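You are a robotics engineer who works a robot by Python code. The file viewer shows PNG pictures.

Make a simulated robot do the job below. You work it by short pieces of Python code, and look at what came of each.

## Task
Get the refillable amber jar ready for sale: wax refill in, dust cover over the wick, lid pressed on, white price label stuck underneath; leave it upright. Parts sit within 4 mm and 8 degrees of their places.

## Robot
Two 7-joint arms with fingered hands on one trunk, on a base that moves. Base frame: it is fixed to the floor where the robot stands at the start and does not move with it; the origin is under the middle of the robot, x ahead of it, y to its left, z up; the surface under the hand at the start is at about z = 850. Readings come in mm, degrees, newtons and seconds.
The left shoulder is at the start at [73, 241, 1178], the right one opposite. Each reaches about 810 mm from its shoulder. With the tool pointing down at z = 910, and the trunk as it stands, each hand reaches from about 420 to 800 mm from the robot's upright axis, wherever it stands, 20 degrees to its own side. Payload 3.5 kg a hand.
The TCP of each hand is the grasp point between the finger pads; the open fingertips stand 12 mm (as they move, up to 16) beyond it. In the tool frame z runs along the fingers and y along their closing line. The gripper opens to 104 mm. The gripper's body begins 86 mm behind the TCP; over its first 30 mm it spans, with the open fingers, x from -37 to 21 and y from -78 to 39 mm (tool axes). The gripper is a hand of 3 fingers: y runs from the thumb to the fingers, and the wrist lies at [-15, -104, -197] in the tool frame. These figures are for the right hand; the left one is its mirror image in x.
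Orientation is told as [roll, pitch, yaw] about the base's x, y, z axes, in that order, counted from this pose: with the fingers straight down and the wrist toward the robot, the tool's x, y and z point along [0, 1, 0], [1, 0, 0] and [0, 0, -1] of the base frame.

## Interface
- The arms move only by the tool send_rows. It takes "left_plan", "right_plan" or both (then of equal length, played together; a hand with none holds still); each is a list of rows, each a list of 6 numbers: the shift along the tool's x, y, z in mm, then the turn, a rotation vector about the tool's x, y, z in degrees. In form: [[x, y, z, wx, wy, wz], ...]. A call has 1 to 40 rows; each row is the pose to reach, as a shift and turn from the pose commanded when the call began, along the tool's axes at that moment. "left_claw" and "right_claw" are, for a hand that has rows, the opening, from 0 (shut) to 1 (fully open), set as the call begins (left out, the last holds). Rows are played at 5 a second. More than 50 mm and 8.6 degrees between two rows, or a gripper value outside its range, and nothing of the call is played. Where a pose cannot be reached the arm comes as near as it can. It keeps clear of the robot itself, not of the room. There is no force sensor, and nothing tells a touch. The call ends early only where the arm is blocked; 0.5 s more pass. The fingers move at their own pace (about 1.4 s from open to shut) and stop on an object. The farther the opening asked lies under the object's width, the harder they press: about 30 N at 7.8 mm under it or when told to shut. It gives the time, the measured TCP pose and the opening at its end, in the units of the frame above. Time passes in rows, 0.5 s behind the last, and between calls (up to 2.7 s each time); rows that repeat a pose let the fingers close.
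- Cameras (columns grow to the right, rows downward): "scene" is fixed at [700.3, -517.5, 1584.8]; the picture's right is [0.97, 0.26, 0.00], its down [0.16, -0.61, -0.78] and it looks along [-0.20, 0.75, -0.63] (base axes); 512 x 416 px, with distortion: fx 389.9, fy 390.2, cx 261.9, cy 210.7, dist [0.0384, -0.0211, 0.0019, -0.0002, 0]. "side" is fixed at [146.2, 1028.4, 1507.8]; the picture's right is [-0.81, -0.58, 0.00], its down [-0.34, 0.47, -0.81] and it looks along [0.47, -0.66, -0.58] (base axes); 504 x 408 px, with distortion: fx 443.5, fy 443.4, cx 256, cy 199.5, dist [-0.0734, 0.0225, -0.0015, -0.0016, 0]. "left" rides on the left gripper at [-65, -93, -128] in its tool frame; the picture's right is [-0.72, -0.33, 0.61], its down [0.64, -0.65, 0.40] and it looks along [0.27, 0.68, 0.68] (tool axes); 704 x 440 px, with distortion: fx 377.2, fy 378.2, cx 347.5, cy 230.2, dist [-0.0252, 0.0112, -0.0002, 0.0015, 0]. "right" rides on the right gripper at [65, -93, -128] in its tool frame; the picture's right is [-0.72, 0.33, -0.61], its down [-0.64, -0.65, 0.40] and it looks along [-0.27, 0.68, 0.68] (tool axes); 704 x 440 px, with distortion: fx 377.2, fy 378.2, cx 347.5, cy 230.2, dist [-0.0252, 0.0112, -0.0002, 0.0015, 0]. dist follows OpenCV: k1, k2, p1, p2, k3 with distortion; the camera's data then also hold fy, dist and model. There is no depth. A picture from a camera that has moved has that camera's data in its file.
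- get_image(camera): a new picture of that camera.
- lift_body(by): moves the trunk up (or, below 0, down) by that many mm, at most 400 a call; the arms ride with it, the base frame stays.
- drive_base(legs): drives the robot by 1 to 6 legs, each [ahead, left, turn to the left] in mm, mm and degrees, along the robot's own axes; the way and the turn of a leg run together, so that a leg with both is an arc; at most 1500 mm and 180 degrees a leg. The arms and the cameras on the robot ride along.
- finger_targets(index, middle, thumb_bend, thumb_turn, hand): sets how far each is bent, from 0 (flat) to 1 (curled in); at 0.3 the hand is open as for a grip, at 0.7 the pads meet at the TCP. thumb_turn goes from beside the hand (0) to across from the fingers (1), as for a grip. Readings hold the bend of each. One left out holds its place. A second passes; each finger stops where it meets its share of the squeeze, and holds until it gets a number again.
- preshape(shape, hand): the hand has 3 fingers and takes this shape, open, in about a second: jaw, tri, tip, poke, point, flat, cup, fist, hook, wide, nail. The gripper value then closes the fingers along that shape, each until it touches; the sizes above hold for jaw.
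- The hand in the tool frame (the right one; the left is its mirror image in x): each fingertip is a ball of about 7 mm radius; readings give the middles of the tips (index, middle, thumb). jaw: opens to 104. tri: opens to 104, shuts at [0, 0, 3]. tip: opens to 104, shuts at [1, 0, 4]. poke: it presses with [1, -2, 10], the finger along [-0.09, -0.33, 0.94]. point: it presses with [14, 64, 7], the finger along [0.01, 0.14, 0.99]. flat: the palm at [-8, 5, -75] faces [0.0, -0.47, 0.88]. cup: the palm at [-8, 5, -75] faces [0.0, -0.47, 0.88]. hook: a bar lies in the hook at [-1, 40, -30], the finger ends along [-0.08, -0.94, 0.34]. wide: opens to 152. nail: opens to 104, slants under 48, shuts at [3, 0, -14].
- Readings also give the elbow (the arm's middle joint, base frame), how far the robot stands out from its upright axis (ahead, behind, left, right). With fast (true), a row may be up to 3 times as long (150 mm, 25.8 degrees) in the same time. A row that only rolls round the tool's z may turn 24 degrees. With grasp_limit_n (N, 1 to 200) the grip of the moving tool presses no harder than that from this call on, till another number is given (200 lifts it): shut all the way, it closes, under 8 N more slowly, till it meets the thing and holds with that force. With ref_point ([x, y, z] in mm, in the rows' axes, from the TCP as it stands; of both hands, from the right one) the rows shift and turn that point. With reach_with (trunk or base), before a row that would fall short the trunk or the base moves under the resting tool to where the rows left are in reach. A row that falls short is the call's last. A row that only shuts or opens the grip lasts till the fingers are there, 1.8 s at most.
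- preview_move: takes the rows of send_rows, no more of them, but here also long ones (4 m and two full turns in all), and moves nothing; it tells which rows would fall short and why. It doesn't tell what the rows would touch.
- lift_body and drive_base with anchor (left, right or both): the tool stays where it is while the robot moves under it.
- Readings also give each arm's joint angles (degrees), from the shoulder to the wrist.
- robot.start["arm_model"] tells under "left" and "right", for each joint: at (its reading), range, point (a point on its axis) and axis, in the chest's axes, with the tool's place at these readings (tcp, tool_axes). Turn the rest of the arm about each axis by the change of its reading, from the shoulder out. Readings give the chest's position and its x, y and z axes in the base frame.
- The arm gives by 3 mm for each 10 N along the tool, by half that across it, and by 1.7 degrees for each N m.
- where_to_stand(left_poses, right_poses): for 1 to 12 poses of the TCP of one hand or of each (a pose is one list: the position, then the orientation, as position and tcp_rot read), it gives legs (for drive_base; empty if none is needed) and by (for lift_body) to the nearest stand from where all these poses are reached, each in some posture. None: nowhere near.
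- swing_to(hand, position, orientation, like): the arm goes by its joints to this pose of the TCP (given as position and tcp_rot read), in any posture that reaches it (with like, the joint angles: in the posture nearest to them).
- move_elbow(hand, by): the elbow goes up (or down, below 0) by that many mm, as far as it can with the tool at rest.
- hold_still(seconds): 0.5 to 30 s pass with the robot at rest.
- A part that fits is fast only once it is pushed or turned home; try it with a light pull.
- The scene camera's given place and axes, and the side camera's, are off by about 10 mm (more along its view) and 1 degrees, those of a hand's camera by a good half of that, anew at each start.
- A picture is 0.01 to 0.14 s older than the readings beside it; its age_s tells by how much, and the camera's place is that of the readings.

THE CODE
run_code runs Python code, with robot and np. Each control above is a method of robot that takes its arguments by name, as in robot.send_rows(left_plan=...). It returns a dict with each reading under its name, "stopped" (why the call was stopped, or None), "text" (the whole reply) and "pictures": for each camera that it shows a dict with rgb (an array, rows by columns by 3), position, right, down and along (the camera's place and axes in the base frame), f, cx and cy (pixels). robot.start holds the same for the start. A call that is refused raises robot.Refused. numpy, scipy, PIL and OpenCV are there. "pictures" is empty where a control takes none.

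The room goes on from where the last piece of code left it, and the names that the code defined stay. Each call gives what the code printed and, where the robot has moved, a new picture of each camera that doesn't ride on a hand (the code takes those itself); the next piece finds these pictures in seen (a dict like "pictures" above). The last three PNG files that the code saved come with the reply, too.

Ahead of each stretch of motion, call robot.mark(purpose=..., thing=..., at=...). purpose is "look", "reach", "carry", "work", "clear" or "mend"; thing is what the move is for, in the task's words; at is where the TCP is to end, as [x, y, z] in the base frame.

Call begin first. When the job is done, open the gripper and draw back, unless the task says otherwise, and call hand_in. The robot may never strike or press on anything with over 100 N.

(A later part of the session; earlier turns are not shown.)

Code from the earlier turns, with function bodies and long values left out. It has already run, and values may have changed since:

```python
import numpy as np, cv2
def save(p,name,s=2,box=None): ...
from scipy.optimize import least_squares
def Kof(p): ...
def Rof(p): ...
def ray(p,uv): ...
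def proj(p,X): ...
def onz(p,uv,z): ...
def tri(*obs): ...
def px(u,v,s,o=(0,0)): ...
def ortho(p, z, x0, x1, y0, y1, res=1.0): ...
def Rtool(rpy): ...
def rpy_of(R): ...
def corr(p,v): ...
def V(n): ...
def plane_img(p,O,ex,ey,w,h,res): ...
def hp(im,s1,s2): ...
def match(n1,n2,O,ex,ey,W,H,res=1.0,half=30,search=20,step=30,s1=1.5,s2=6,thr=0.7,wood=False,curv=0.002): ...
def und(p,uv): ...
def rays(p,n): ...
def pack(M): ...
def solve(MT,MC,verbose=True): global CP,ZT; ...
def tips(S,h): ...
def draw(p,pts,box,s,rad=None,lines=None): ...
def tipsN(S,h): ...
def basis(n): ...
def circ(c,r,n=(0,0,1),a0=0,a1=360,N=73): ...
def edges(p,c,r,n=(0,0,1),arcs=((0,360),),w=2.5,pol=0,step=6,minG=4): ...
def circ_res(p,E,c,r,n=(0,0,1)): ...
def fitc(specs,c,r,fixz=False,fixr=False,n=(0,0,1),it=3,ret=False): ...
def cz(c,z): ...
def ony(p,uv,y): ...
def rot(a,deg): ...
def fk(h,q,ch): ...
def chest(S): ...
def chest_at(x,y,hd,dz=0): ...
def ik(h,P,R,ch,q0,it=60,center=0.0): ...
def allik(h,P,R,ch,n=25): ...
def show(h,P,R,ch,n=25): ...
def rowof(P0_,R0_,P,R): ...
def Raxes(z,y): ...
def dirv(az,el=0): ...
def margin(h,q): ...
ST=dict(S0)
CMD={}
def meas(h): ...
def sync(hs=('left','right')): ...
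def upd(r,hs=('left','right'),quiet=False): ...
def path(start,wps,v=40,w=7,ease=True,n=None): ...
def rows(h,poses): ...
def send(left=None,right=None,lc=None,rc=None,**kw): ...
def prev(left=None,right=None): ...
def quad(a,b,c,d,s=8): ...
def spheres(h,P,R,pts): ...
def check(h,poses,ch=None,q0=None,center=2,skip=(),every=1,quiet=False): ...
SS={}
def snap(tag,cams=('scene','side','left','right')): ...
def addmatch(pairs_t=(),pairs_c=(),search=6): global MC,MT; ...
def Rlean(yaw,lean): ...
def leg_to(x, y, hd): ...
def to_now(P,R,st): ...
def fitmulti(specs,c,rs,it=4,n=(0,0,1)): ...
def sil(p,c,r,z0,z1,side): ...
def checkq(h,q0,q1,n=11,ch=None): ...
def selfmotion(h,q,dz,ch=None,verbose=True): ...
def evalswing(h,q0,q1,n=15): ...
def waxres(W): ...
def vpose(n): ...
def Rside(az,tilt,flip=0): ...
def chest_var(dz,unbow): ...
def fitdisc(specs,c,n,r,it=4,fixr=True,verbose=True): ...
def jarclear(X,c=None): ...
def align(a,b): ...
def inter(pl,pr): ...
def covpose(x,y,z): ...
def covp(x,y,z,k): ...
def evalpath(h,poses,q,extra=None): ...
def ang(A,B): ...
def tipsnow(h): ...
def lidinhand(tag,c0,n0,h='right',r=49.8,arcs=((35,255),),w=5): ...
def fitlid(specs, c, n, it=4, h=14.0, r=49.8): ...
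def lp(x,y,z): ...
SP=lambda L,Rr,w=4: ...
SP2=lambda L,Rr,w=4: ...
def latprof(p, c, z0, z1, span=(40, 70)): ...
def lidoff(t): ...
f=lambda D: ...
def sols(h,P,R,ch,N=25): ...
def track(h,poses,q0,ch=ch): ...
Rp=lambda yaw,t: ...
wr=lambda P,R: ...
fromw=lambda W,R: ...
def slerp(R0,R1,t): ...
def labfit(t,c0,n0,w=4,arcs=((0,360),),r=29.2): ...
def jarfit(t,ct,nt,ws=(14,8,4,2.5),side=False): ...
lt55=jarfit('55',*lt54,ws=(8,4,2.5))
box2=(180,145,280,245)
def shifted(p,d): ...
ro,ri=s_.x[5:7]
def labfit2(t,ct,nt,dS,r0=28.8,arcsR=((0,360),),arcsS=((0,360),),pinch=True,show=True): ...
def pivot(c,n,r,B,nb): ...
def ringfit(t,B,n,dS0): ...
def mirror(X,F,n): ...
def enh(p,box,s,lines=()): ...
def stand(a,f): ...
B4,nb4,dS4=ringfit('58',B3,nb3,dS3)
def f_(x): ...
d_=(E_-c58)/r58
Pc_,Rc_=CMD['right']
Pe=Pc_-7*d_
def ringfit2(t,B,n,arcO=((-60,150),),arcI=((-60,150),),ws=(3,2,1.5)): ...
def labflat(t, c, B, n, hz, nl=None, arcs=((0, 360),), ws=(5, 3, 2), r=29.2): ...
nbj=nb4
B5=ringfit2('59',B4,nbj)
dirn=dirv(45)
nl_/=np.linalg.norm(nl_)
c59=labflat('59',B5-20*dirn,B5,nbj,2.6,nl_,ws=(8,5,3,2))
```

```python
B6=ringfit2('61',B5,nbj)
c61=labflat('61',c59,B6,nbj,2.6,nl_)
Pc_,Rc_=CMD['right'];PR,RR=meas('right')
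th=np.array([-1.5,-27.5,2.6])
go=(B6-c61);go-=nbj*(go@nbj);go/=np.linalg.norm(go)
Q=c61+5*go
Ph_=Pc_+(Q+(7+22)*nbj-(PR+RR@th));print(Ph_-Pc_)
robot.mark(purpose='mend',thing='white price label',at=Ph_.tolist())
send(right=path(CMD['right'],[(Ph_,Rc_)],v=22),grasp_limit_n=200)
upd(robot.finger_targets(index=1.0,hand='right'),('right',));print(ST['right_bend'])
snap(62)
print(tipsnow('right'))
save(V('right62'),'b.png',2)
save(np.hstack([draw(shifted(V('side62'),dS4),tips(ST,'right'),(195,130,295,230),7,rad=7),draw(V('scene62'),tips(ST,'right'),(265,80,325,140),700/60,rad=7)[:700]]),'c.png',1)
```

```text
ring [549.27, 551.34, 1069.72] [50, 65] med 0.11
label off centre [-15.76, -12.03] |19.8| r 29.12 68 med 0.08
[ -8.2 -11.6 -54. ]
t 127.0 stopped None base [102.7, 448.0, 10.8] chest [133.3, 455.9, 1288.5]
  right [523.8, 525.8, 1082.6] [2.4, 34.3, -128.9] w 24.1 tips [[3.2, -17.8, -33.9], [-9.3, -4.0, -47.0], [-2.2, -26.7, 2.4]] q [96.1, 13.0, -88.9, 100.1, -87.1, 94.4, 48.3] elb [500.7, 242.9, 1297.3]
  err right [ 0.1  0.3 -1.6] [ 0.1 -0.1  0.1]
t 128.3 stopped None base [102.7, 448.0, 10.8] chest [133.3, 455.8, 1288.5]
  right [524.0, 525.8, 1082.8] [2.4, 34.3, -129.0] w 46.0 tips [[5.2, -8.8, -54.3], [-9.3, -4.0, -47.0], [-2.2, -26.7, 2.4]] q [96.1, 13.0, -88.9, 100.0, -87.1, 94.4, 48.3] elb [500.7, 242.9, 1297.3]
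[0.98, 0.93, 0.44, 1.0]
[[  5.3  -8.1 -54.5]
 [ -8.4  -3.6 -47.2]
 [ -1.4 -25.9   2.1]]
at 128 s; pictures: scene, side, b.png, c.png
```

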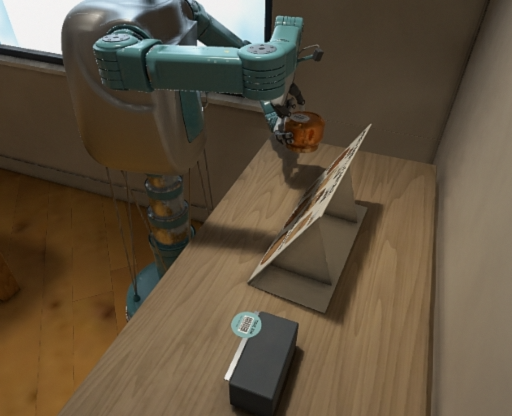

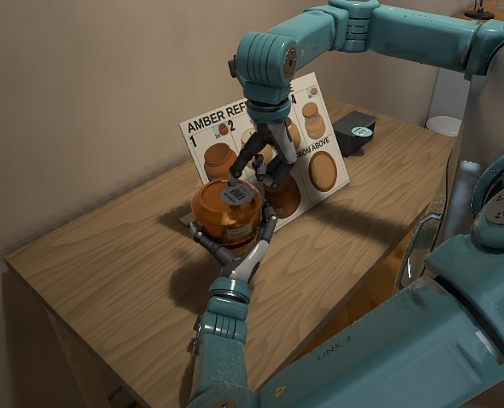

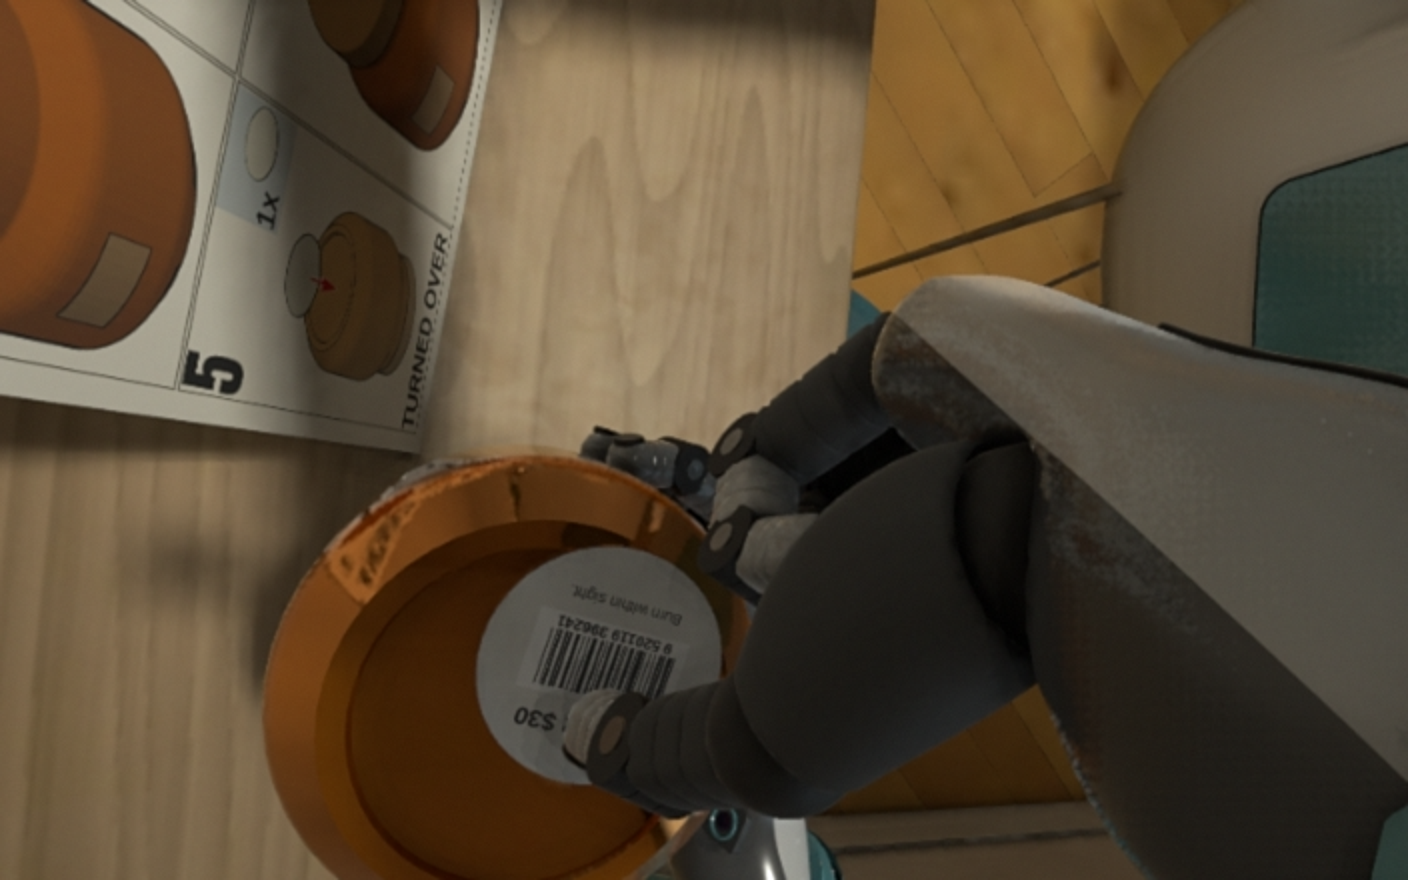

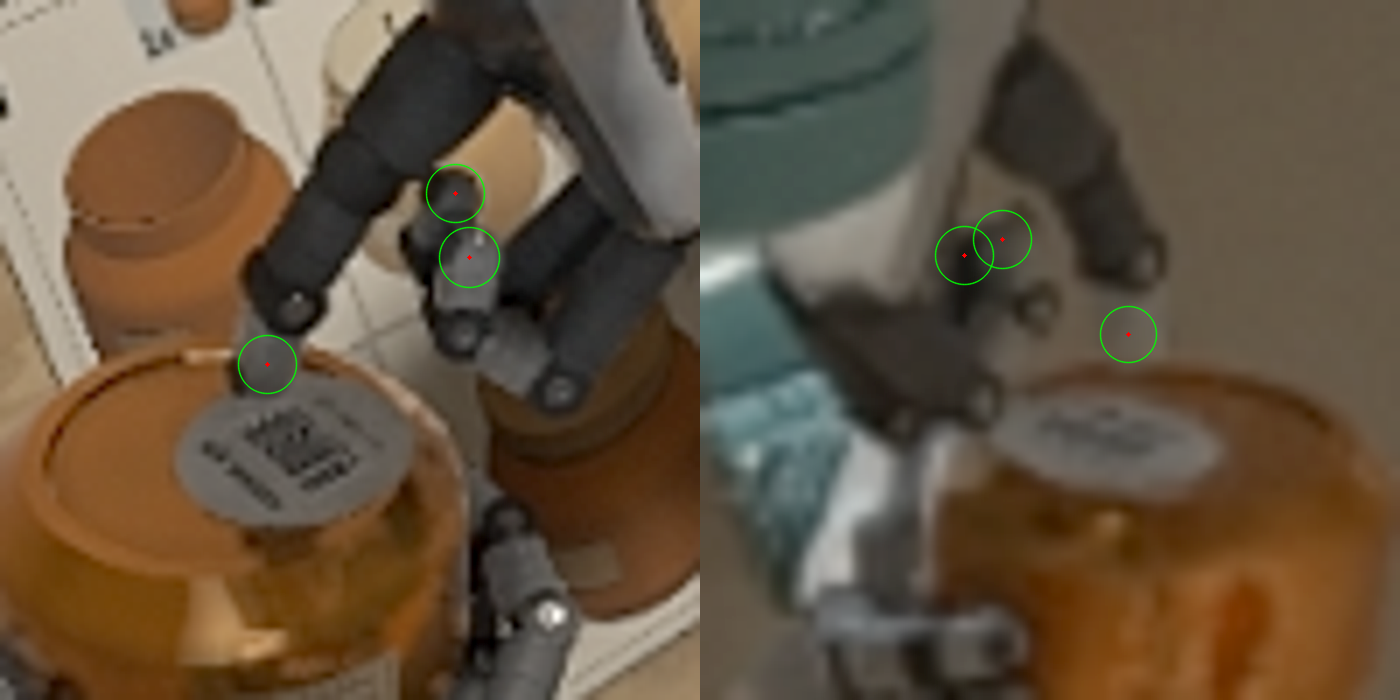

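```python
B7=ringfit2('62',B6,nbj,arcO=((-100,60),),arcI=((-100,60),))
c62=labflat('62',c61,B7,nbj,2.6,nl_)
PR,RR=meas('right');th=np.array([-1.8,-26.3,2.25])
T_=PR+RR@th;F7=B7-3*nbj
print('thumb rel floor centre',np.round(T_-F7,1),'height',(T_-F7)@nbj,'rel label',np.round(T_-c62,1))
# label height by its apparent size and tilt
cc,nn,rr=fitdisc([(V('right62'),dict(arcs=((0,360),),w=2,step=3,minG=14))],c62,nl_,29.2);print('label top over floor by size',(cc-F7)@nbj,np.round((nn-nbj)*57.3,1))
PL,RL=meas('left');lt62=jarfit('62',*lt55,ws=(4,2.5));print('kin bottom',PL+RL@(lt62[0]-93.3*lt62[1]),B7)
p_=V('right62')
save(draw(p_,[T_,T_-((T_-c62)@nbj)*nbj],(130,220,390,440),5,rad=7,lines=[circ(c62,29.2,nl_),circ(B7,ro,nbj),circ(F7,29.2,nbj)]),'a.png',1)
```

```text
ring [548.54, 551.95, 1068.41] [47, 50] med 0.13
label off centre [-16.01, -11.11] |19.5| r 29.31 71 med 0.10
thumb rel floor centre [-11.4  -7.   30.3] height 30.118206090127067 rel label [ 4.6  4.  27.4]
c [532.7, 540.63, 1068.98] n [0.03, 0.094, 0.995] r 29.20 [95] med 0.08 sd [0.03, 0.04, 0.15, 0.27, 0.24, 0.0]
label top over floor by size 3.312529646387311 [ 2.8  2.6 -0.2]
top [548.73, 546.02, 975.12] tilt [-0.15, -4.29] bottom [548.77, 547.07, 989.08] [81] med 0.48
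  lid in tool [-46.38, 3.57, -21.72] [-0.923, 0.062, -0.38]
kin bottom [ 549.   553.  1068.2] [ 548.5  551.9 1068.4]
at 128 s; pictures: a.png
```

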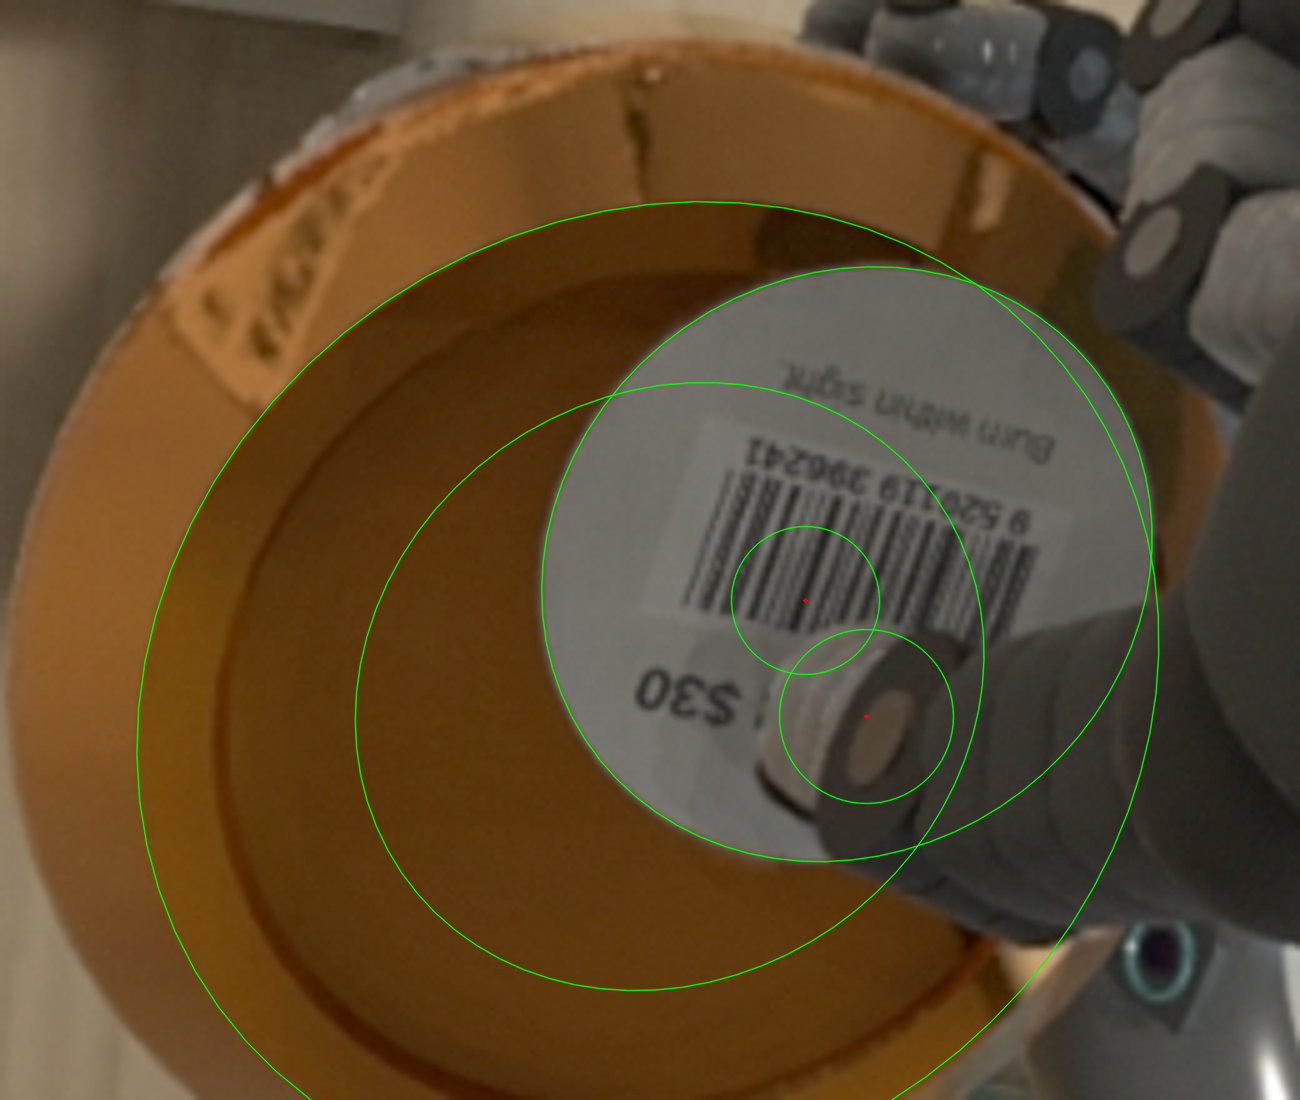

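```python
Pc_,Rc_=CMD['right']
go=(B7-c62);go-=nbj*(go@nbj);e0=np.linalg.norm(go);go/=e0
rows_=[(Pc_-z*nbj+s*go,Rc_) for z,s in((10,0),(17,0),(20,0),(21,2),(21.6,5.5),(22,9))]
robot.mark(purpose='mend',thing='white price label',at=rows_[-1][0].tolist())
send(right=rows_)
snap(63)
def status(t,Bp,cp,hz,nl=None,ws=(12,6,3,2)):
    B=ringfit2(t,Bp,nbj,arcO=((-100,60),),arcI=((-100,60),),ws=(4,2,1.5))
    c=labflat(t,cp,B,nbj,hz,nl,ws=ws)
    S_=SS[t];T=np.array(S_['right_position'])+Rtool(S_['right_tcp_rot'])@th;F=B-3*nbj
    print('thumb height %.1f'%((T-F)@nbj),'rel label',np.round(T-c,1),'tip',S_['right_fingertips'][2])
    save(draw(V('right'+t),[T],(130,220,400,440),5,rad=7,lines=[circ(c,29.2,nbj if nl is None else nl),circ(B,ro,nbj),circ(F+nbj,29.2,nbj)]),'a.png',1)
    save(np.hstack([draw(V('side'+t),None,(195,150,275,230),9),draw(V('scene'+t),None,(275,90,325,140),720/50)[:720]]),'b.png',1)
    return B,c
B8,c63=status('63',B7,c62+5*go,2.5,nl_)
```

```text
t 129.8 stopped None base [102.7, 448.0, 10.8] chest [133.4, 455.9, 1288.5]
  right [532.8, 528.1, 1061.4] [2.4, 34.3, -129.0] w 48.5 tips [[5.5, -6.0, -58.4], [-9.3, -4.0, -47.0], [-6.9, -26.1, 0.8]] q [94.1, 12.5, -90.6, 98.0, -89.5, 92.7, 46.7] elb [501.3, 243.7, 1285.6]
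  err right [ 1.3 -1.5 -0.8] [ 0.1 -0.1  0. ]
ring [547.37, 552.8, 1066.65] [42, 41] med 0.14
label off centre [-15.64, -11.16] |19.2| r 29.09 44 med 0.08
thumb height 10.4 rel label [14.2  5.5  7.9] tip [-6.9, -26.1, 0.8]
at 130 s; pictures: scene, side, a.png, b.png
```

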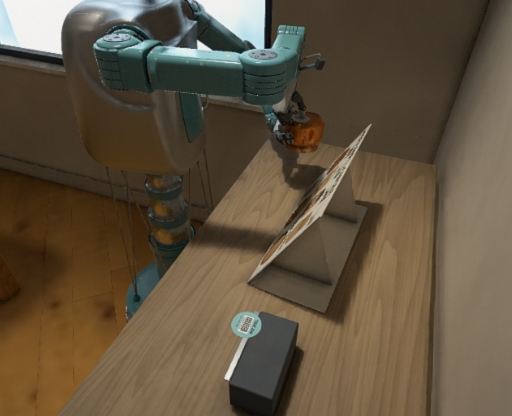

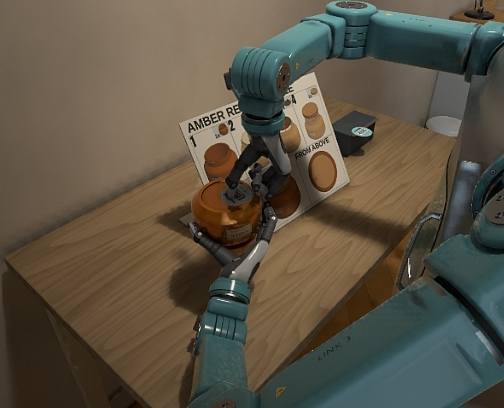

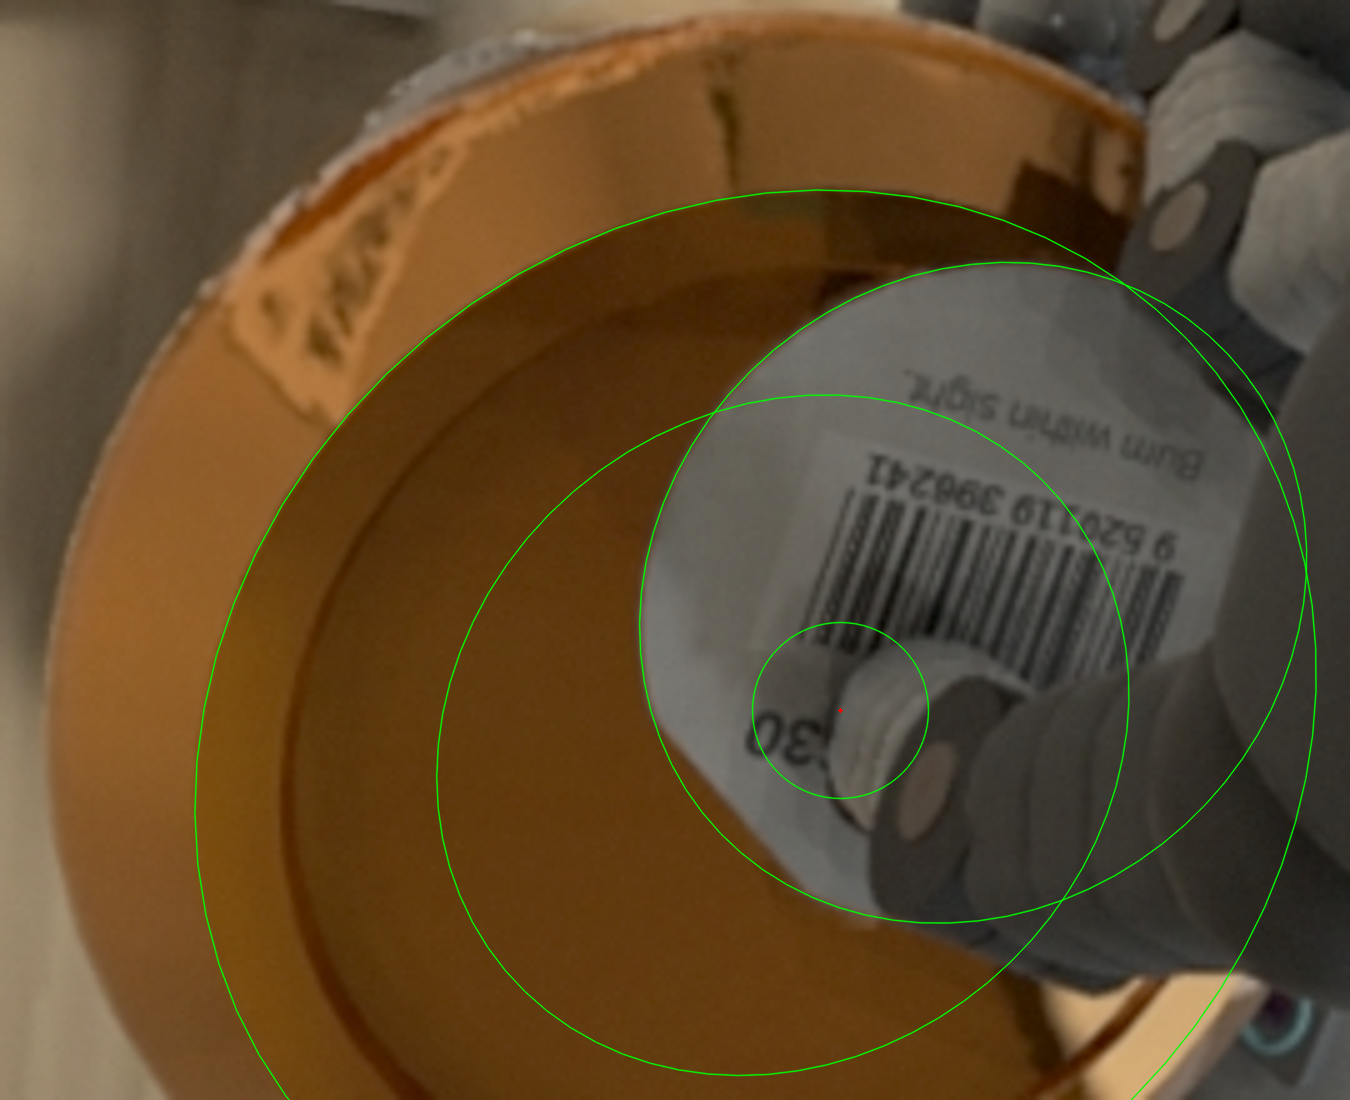

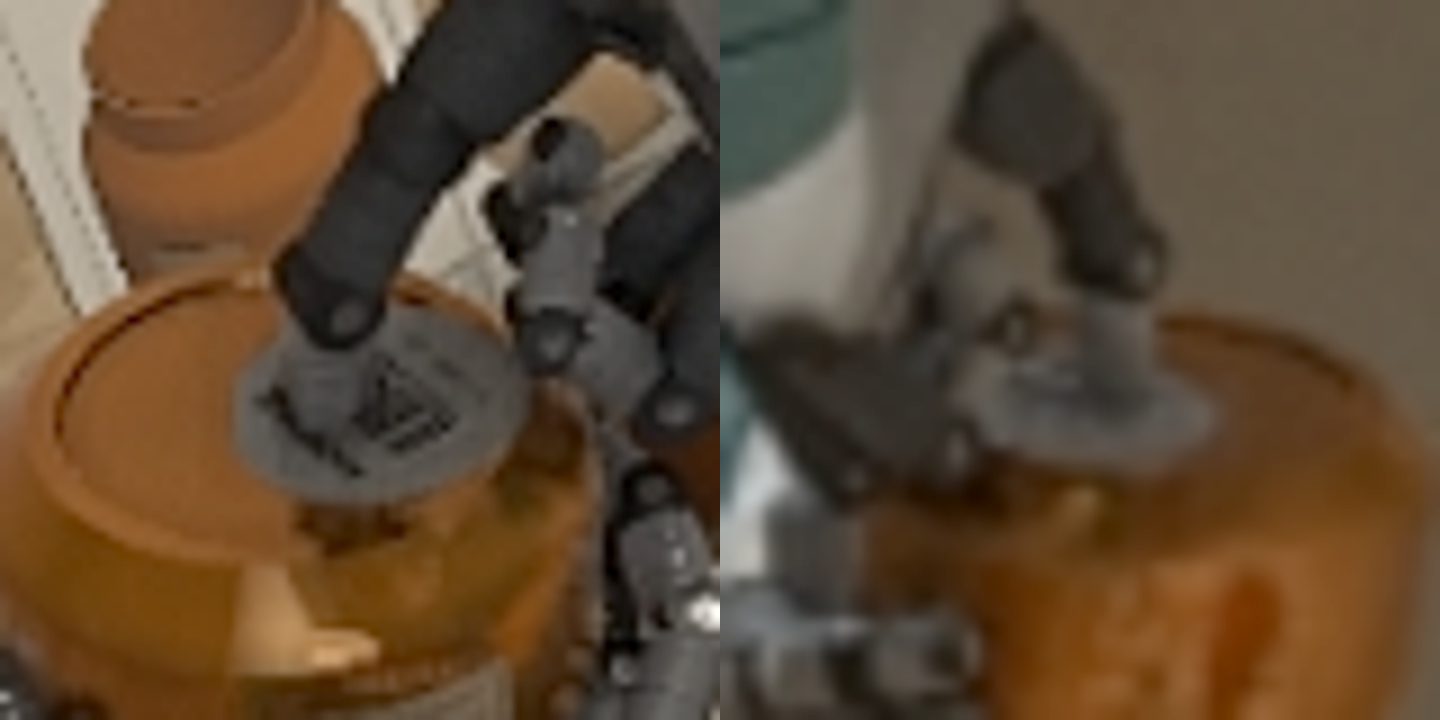

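```python
Pc_,Rc_=CMD['right']
robot.mark(purpose='mend',thing='white price label',at=(Pc_+6*nbj).tolist())
send(right=[(Pc_+6*nbj,Rc_)]*2)
snap(64)
B9,c64=status('64',B7,c63,2.5,nl_,ws=(6,3,2))
cc,nn,rr=fitdisc([(V('right64'),dict(arcs=((0,360),),w=2,step=3,minG=14))],c64,nl_,29.2);print('label top over floor by size',(cc-(B9-3*nbj))@nbj,np.round((nn-nbj)*57.3,1))
save(np.hstack([draw(V('right63'),None,(230,250,400,440),4.4),draw(V('right64'),None,(230,250,400,440),4.4)]),'c.png',1)
```

```text
t 130.4 stopped None base [102.7, 448.0, 10.8] chest [133.3, 455.8, 1288.5]
  right [532.7, 528.3, 1067.7] [2.3, 34.2, -129.0] w 48.6 tips [[5.5, -6.0, -58.4], [-9.3, -4.0, -47.0], [-6.9, -26.1, 0.8]] q [94.6, 12.5, -90.1, 97.9, -88.9, 93.2, 46.6] elb [502.2, 245.4, 1289.8]
  err right [ 1.3 -1.6 -0.5] [ 0.1 -0.   0.1]
ring [547.84, 553.1, 1068.81] [40, 46] med 0.13
label off centre [-15.81, -11.13] |19.3| r 29.16 49 med 0.09
thumb height 14.5 rel label [13.8  5.4 12. ] tip [-6.9, -26.1, 0.8]
c [532.02, 541.93, 1069.15] n [0.05, 0.093, 0.994] r 29.20 [65] med 0.09 sd [0.04, 0.08, 0.32, 0.54, 0.34, 0.0]
label top over floor by size 3.0872058930712445 [ 3.9  2.6 -0.2]
at 130 s; pictures: scene, side, a.png, b.png, c.png
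```

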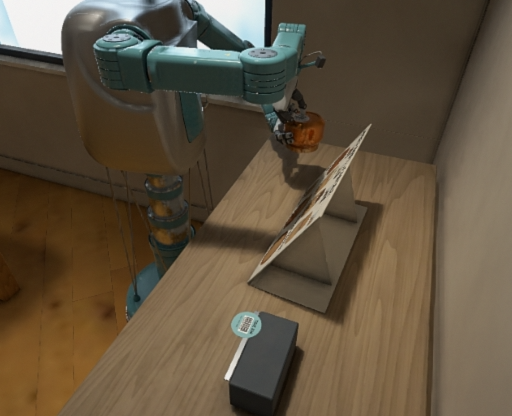

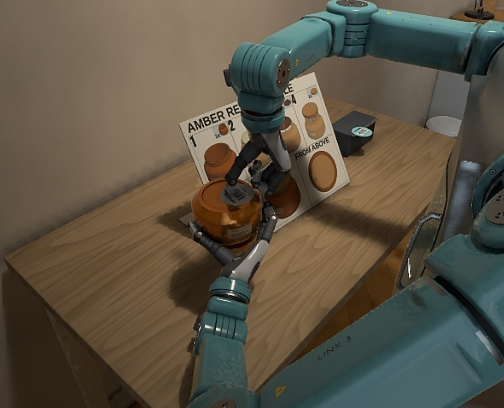

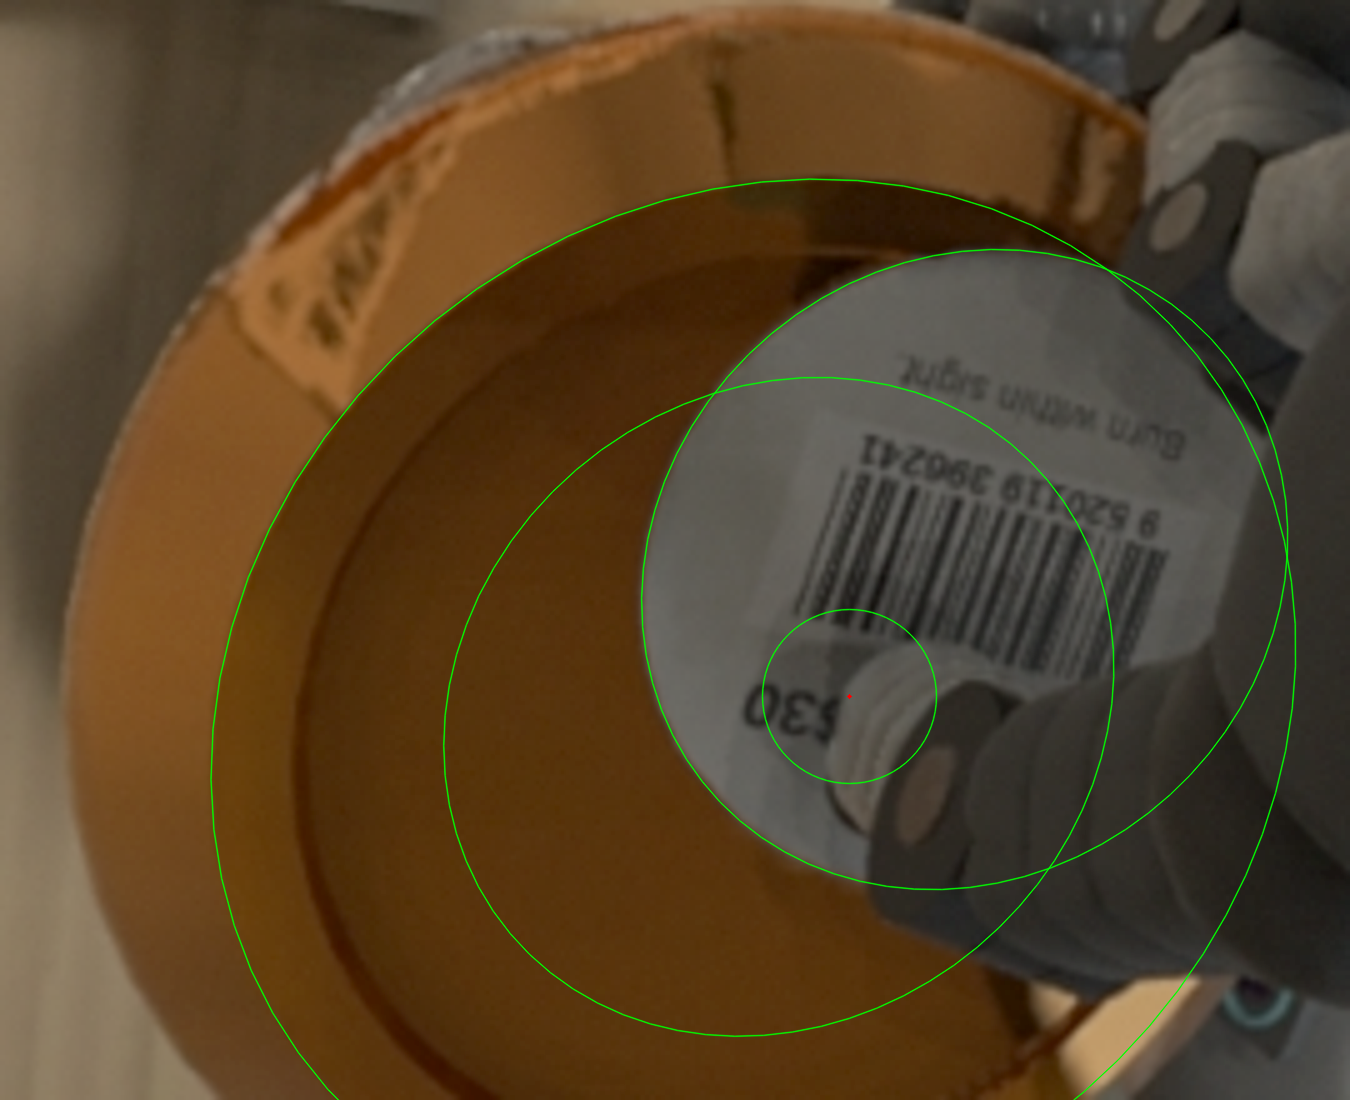

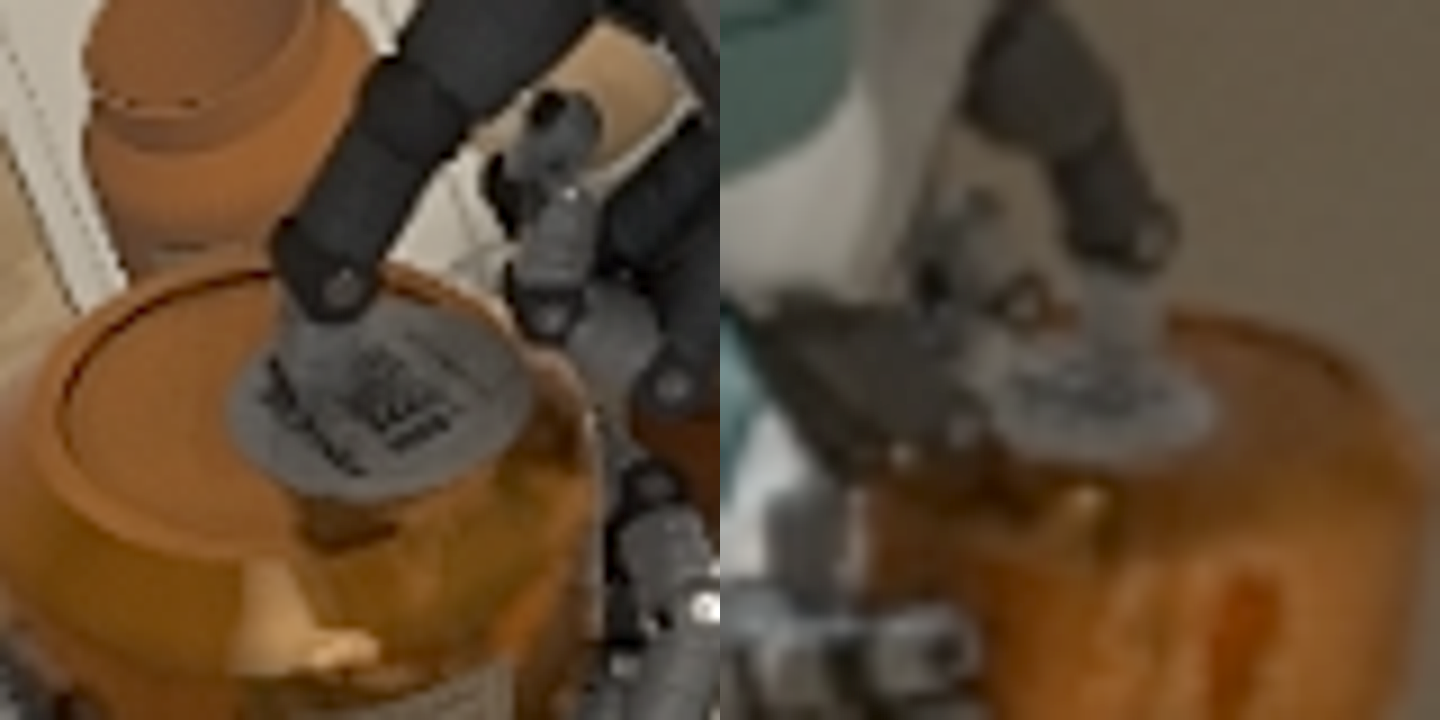

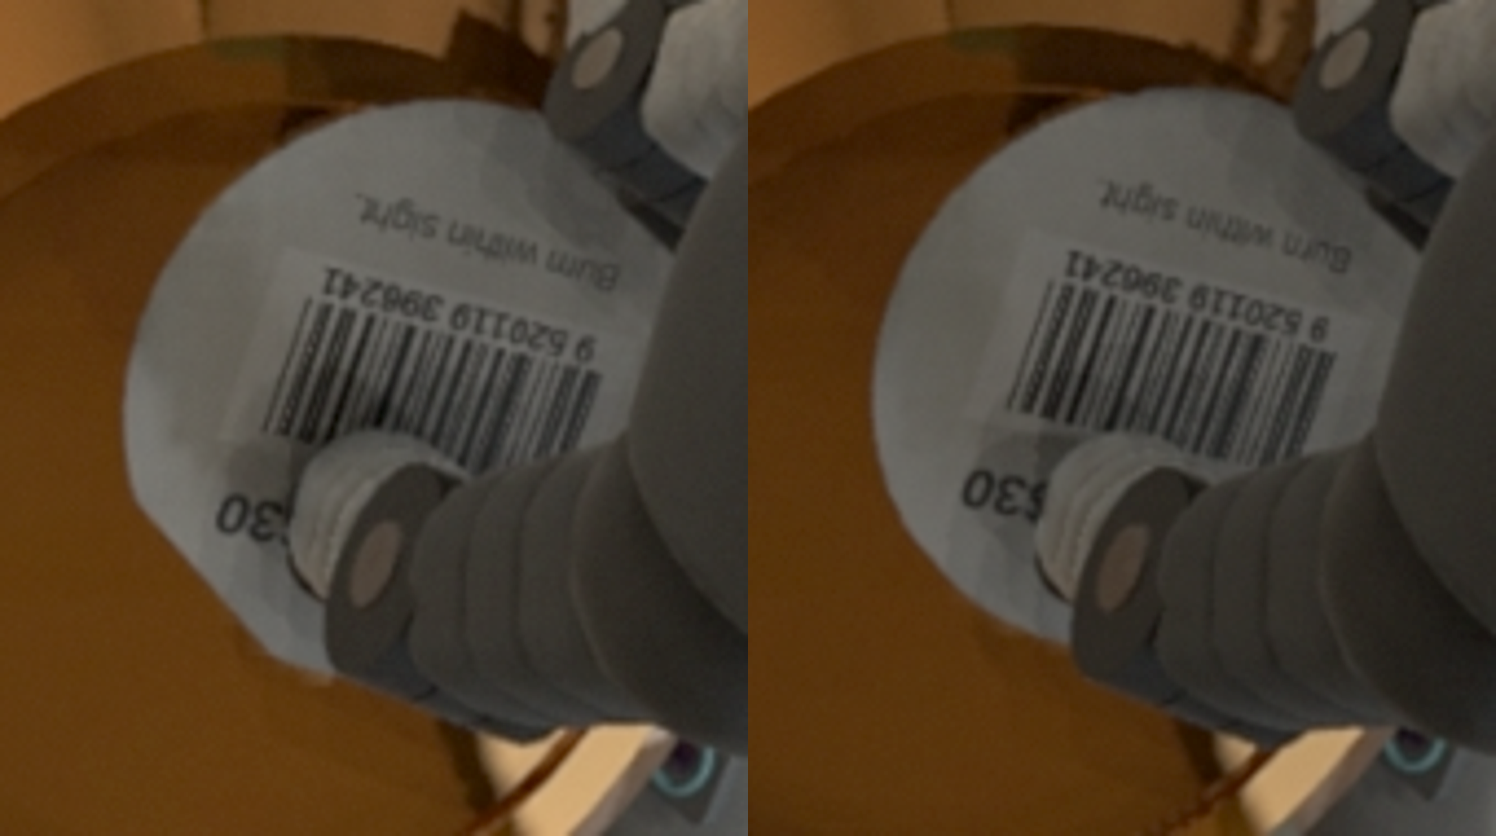

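```python
p_=V('right64');q_=shifted(V('side64'),dS4);s8=V('scene64')
save(draw(p_,None,(300,200,430,330),8),'a.png',1)
save(np.hstack([draw(q_,tips(ST,'right'),(235,150,285,215),14,rad=7),draw(s8,tips(ST,'right'),(268,88,312,135),910/47,rad=7)[:910]]),'b.png',1)
save(np.hstack([draw(V('side63'),None,(235,150,285,215),14),draw(V('scene63'),None,(268,88,312,135),910/47)[:910]]),'c.png',1)
print(tipsnow('right'),ST['right_bend'],SS['63']['right_bend'],SS['62']['right_bend'])
for t in('62','63','64'):
    S_=SS[t];print(t,S_['left_position'],S_['left_tcp_rot'],S_['left_fingertips'])
    lt=jarfit(t,*lt62,ws=(4,2.5))
```

```text
Traceback (most recent call last):
  File "code119", line 3, in <module>
    save(np.hstack([draw(q_,tips(ST,'right'),(235,150,285,215),14,rad=7),draw(s8,tips(ST,'right'),(268,88,312,135),910/47,rad=7)[:910]]),'b.png',1)
         ~~~~~~~~~^^^^^^^^^^^^^^^^^^^^^^^^^^^^^^^^^^^^^^^^^^^^^^^^^^^^^^^^^^^^^^^^^^^^^^^^^^^^^^^^^^^^^^^^^^^^^^^^^^^^^^^^^^^^^^^^^^^^^^
ValueError: all the input array dimensions except for the concatenation axis must match exactly, but along dimension 0, the array at index 0 has size 910 and the array at index 1 has size 909
at 130 s; pictures: a.png
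```

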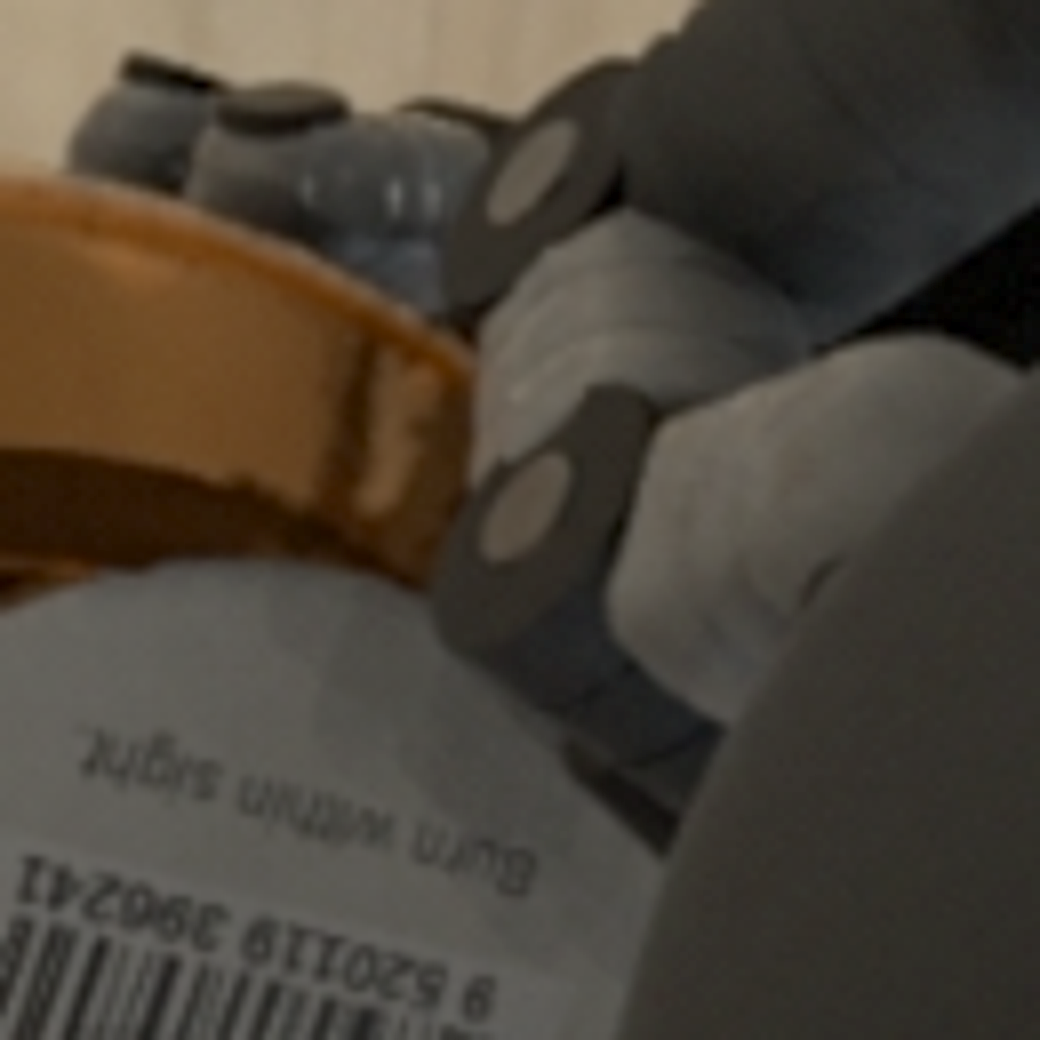

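```python
def hs(*ims):
    H=min(i.shape[0] for i in ims);return np.hstack([i[:H] for i in ims])
S_=SS['64'];P_=np.array(S_['right_position']);R_=Rtool(S_['right_tcp_rot']);F9=B9-3*nbj
# index joints: right camera (caps on the +x side) and scene camera
kn={'idx DIP':(px(528,508,8,(300,200)),px(1020-720,298,14.4,(275,90))),'idx PIP':(px(532,173,8,(300,200)),px(965-720,428,14.4,(275,90)))}
pts_=[]
for k,(a_,b_) in kn.items():
    X=tri((p_,a_),(s8,b_));X=X[0] if isinstance(X,tuple) else X;pts_.append(X)
    print(k,'tool',np.round((X-P_)@R_,1),'h %.1f'%((X-F9)@nbj),'r %.1f'%np.linalg.norm((X-F9)-nbj*((X-F9)@nbj)))
kn={'mid DIP':(px(550,315,9,(195,150)),),'mid PIP':(px(668,385,9,(195,150)),)}
for k,(a_,) in kn.items():
    d=ray(q_,a_);d=d[1] if isinstance(d,tuple) else d;o=q_['position'];t=(-19-(o-P_)@R_[:,0])/(d@R_[:,0]);X=o+t*d;pts_.append(X)
    print(k,'tool',np.round((X-P_)@R_,1),'h %.1f'%((X-F9)@nbj),'r %.1f'%np.linalg.norm((X-F9)-nbj*((X-F9)@nbj)))
X=tips(S_,'right')[2];print('thumb h %.1f'%((X-F9)@nbj))
save(hs(draw(q_,np.vstack([tips(ST,'right'),pts_]),(235,150,285,215),14,rad=7),draw(s8,np.vstack([tips(ST,'right'),pts_]),(268,88,312,135),910/47,rad=7)),'b.png',1)
save(hs(draw(V('side63'),None,(235,150,285,215),14),draw(V('scene63'),None,(268,88,312,135),910/47)),'c.png',1)
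print(tipsnow('right'),ST['right_bend'],SS['63']['right_bend'],SS['62']['right_bend'])
for t in('62','63','64'):
    S_=SS[t];print(t,S_['left_position'],S_['left_tcp_rot'],S_['left_fingertips'])
    lt=jarfit(t,*lt62,ws=(4,2.5))
```

```text
idx DIP tool [ 11.   -4.3 -41.6] h 37.2 r 51.9
idx PIP tool [ 14.7  20.6 -33.1] h 15.7 r 67.6
mid DIP tool [-19.    2.5 -32.1] h 25.8 r 51.5
mid PIP tool [-19.   32.8 -28.8] h 5.4 r 73.6
thumb h 15.6
[[  6.9  -5.5 -58.6]
 [ -8.7  -3.  -47.7]
 [ -6.  -25.2   0.1]] [1.0, 0.93, 0.49, 1.0] [1.0, 0.93, 0.5, 1.0] [0.98, 0.93, 0.44, 1.0]
62 [551.2, 549.2, 1026.3] [114.1, -0.4, -115.2] [[-6.9, 63.9, -1.2], [9.7, 64.7, 0.0], [-1.0, -63.7, -1.0]]
top [548.72, 546.04, 975.12] tilt [-0.17, -4.33] bottom [548.76, 547.1, 989.08] [81] med 0.45
  lid in tool [-46.38, 3.56, -21.73] [-0.923, 0.063, -0.38]
63 [551.2, 549.5, 1025.9] [114.1, -0.4, -115.1] [[-6.9, 63.9, -1.2], [9.7, 64.7, 0.0], [-1.0, -63.7, -1.0]]
top [548.52, 546.46, 974.59] tilt [-0.35, -4.3] bottom [548.6, 547.51, 988.55] [82] med 0.44
  lid in tool [-46.4, 3.53, -22.0] [-0.921, 0.064, -0.383]
64 [551.2, 549.0, 1026.6] [114.1, -0.4, -115.2] [[-6.9, 63.9, -1.2], [9.7, 64.7, 0.0], [-1.0, -63.7, -1.0]]
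top [548.88, 545.77, 975.49] tilt [0.01, -4.24] bottom [548.88, 546.8, 989.45] [81] med 0.41
  lid in tool [-46.38, 3.55, -21.54] [-0.924, 0.06, -0.378]
at 130 s; pictures: scene, side, b.png, c.png
```

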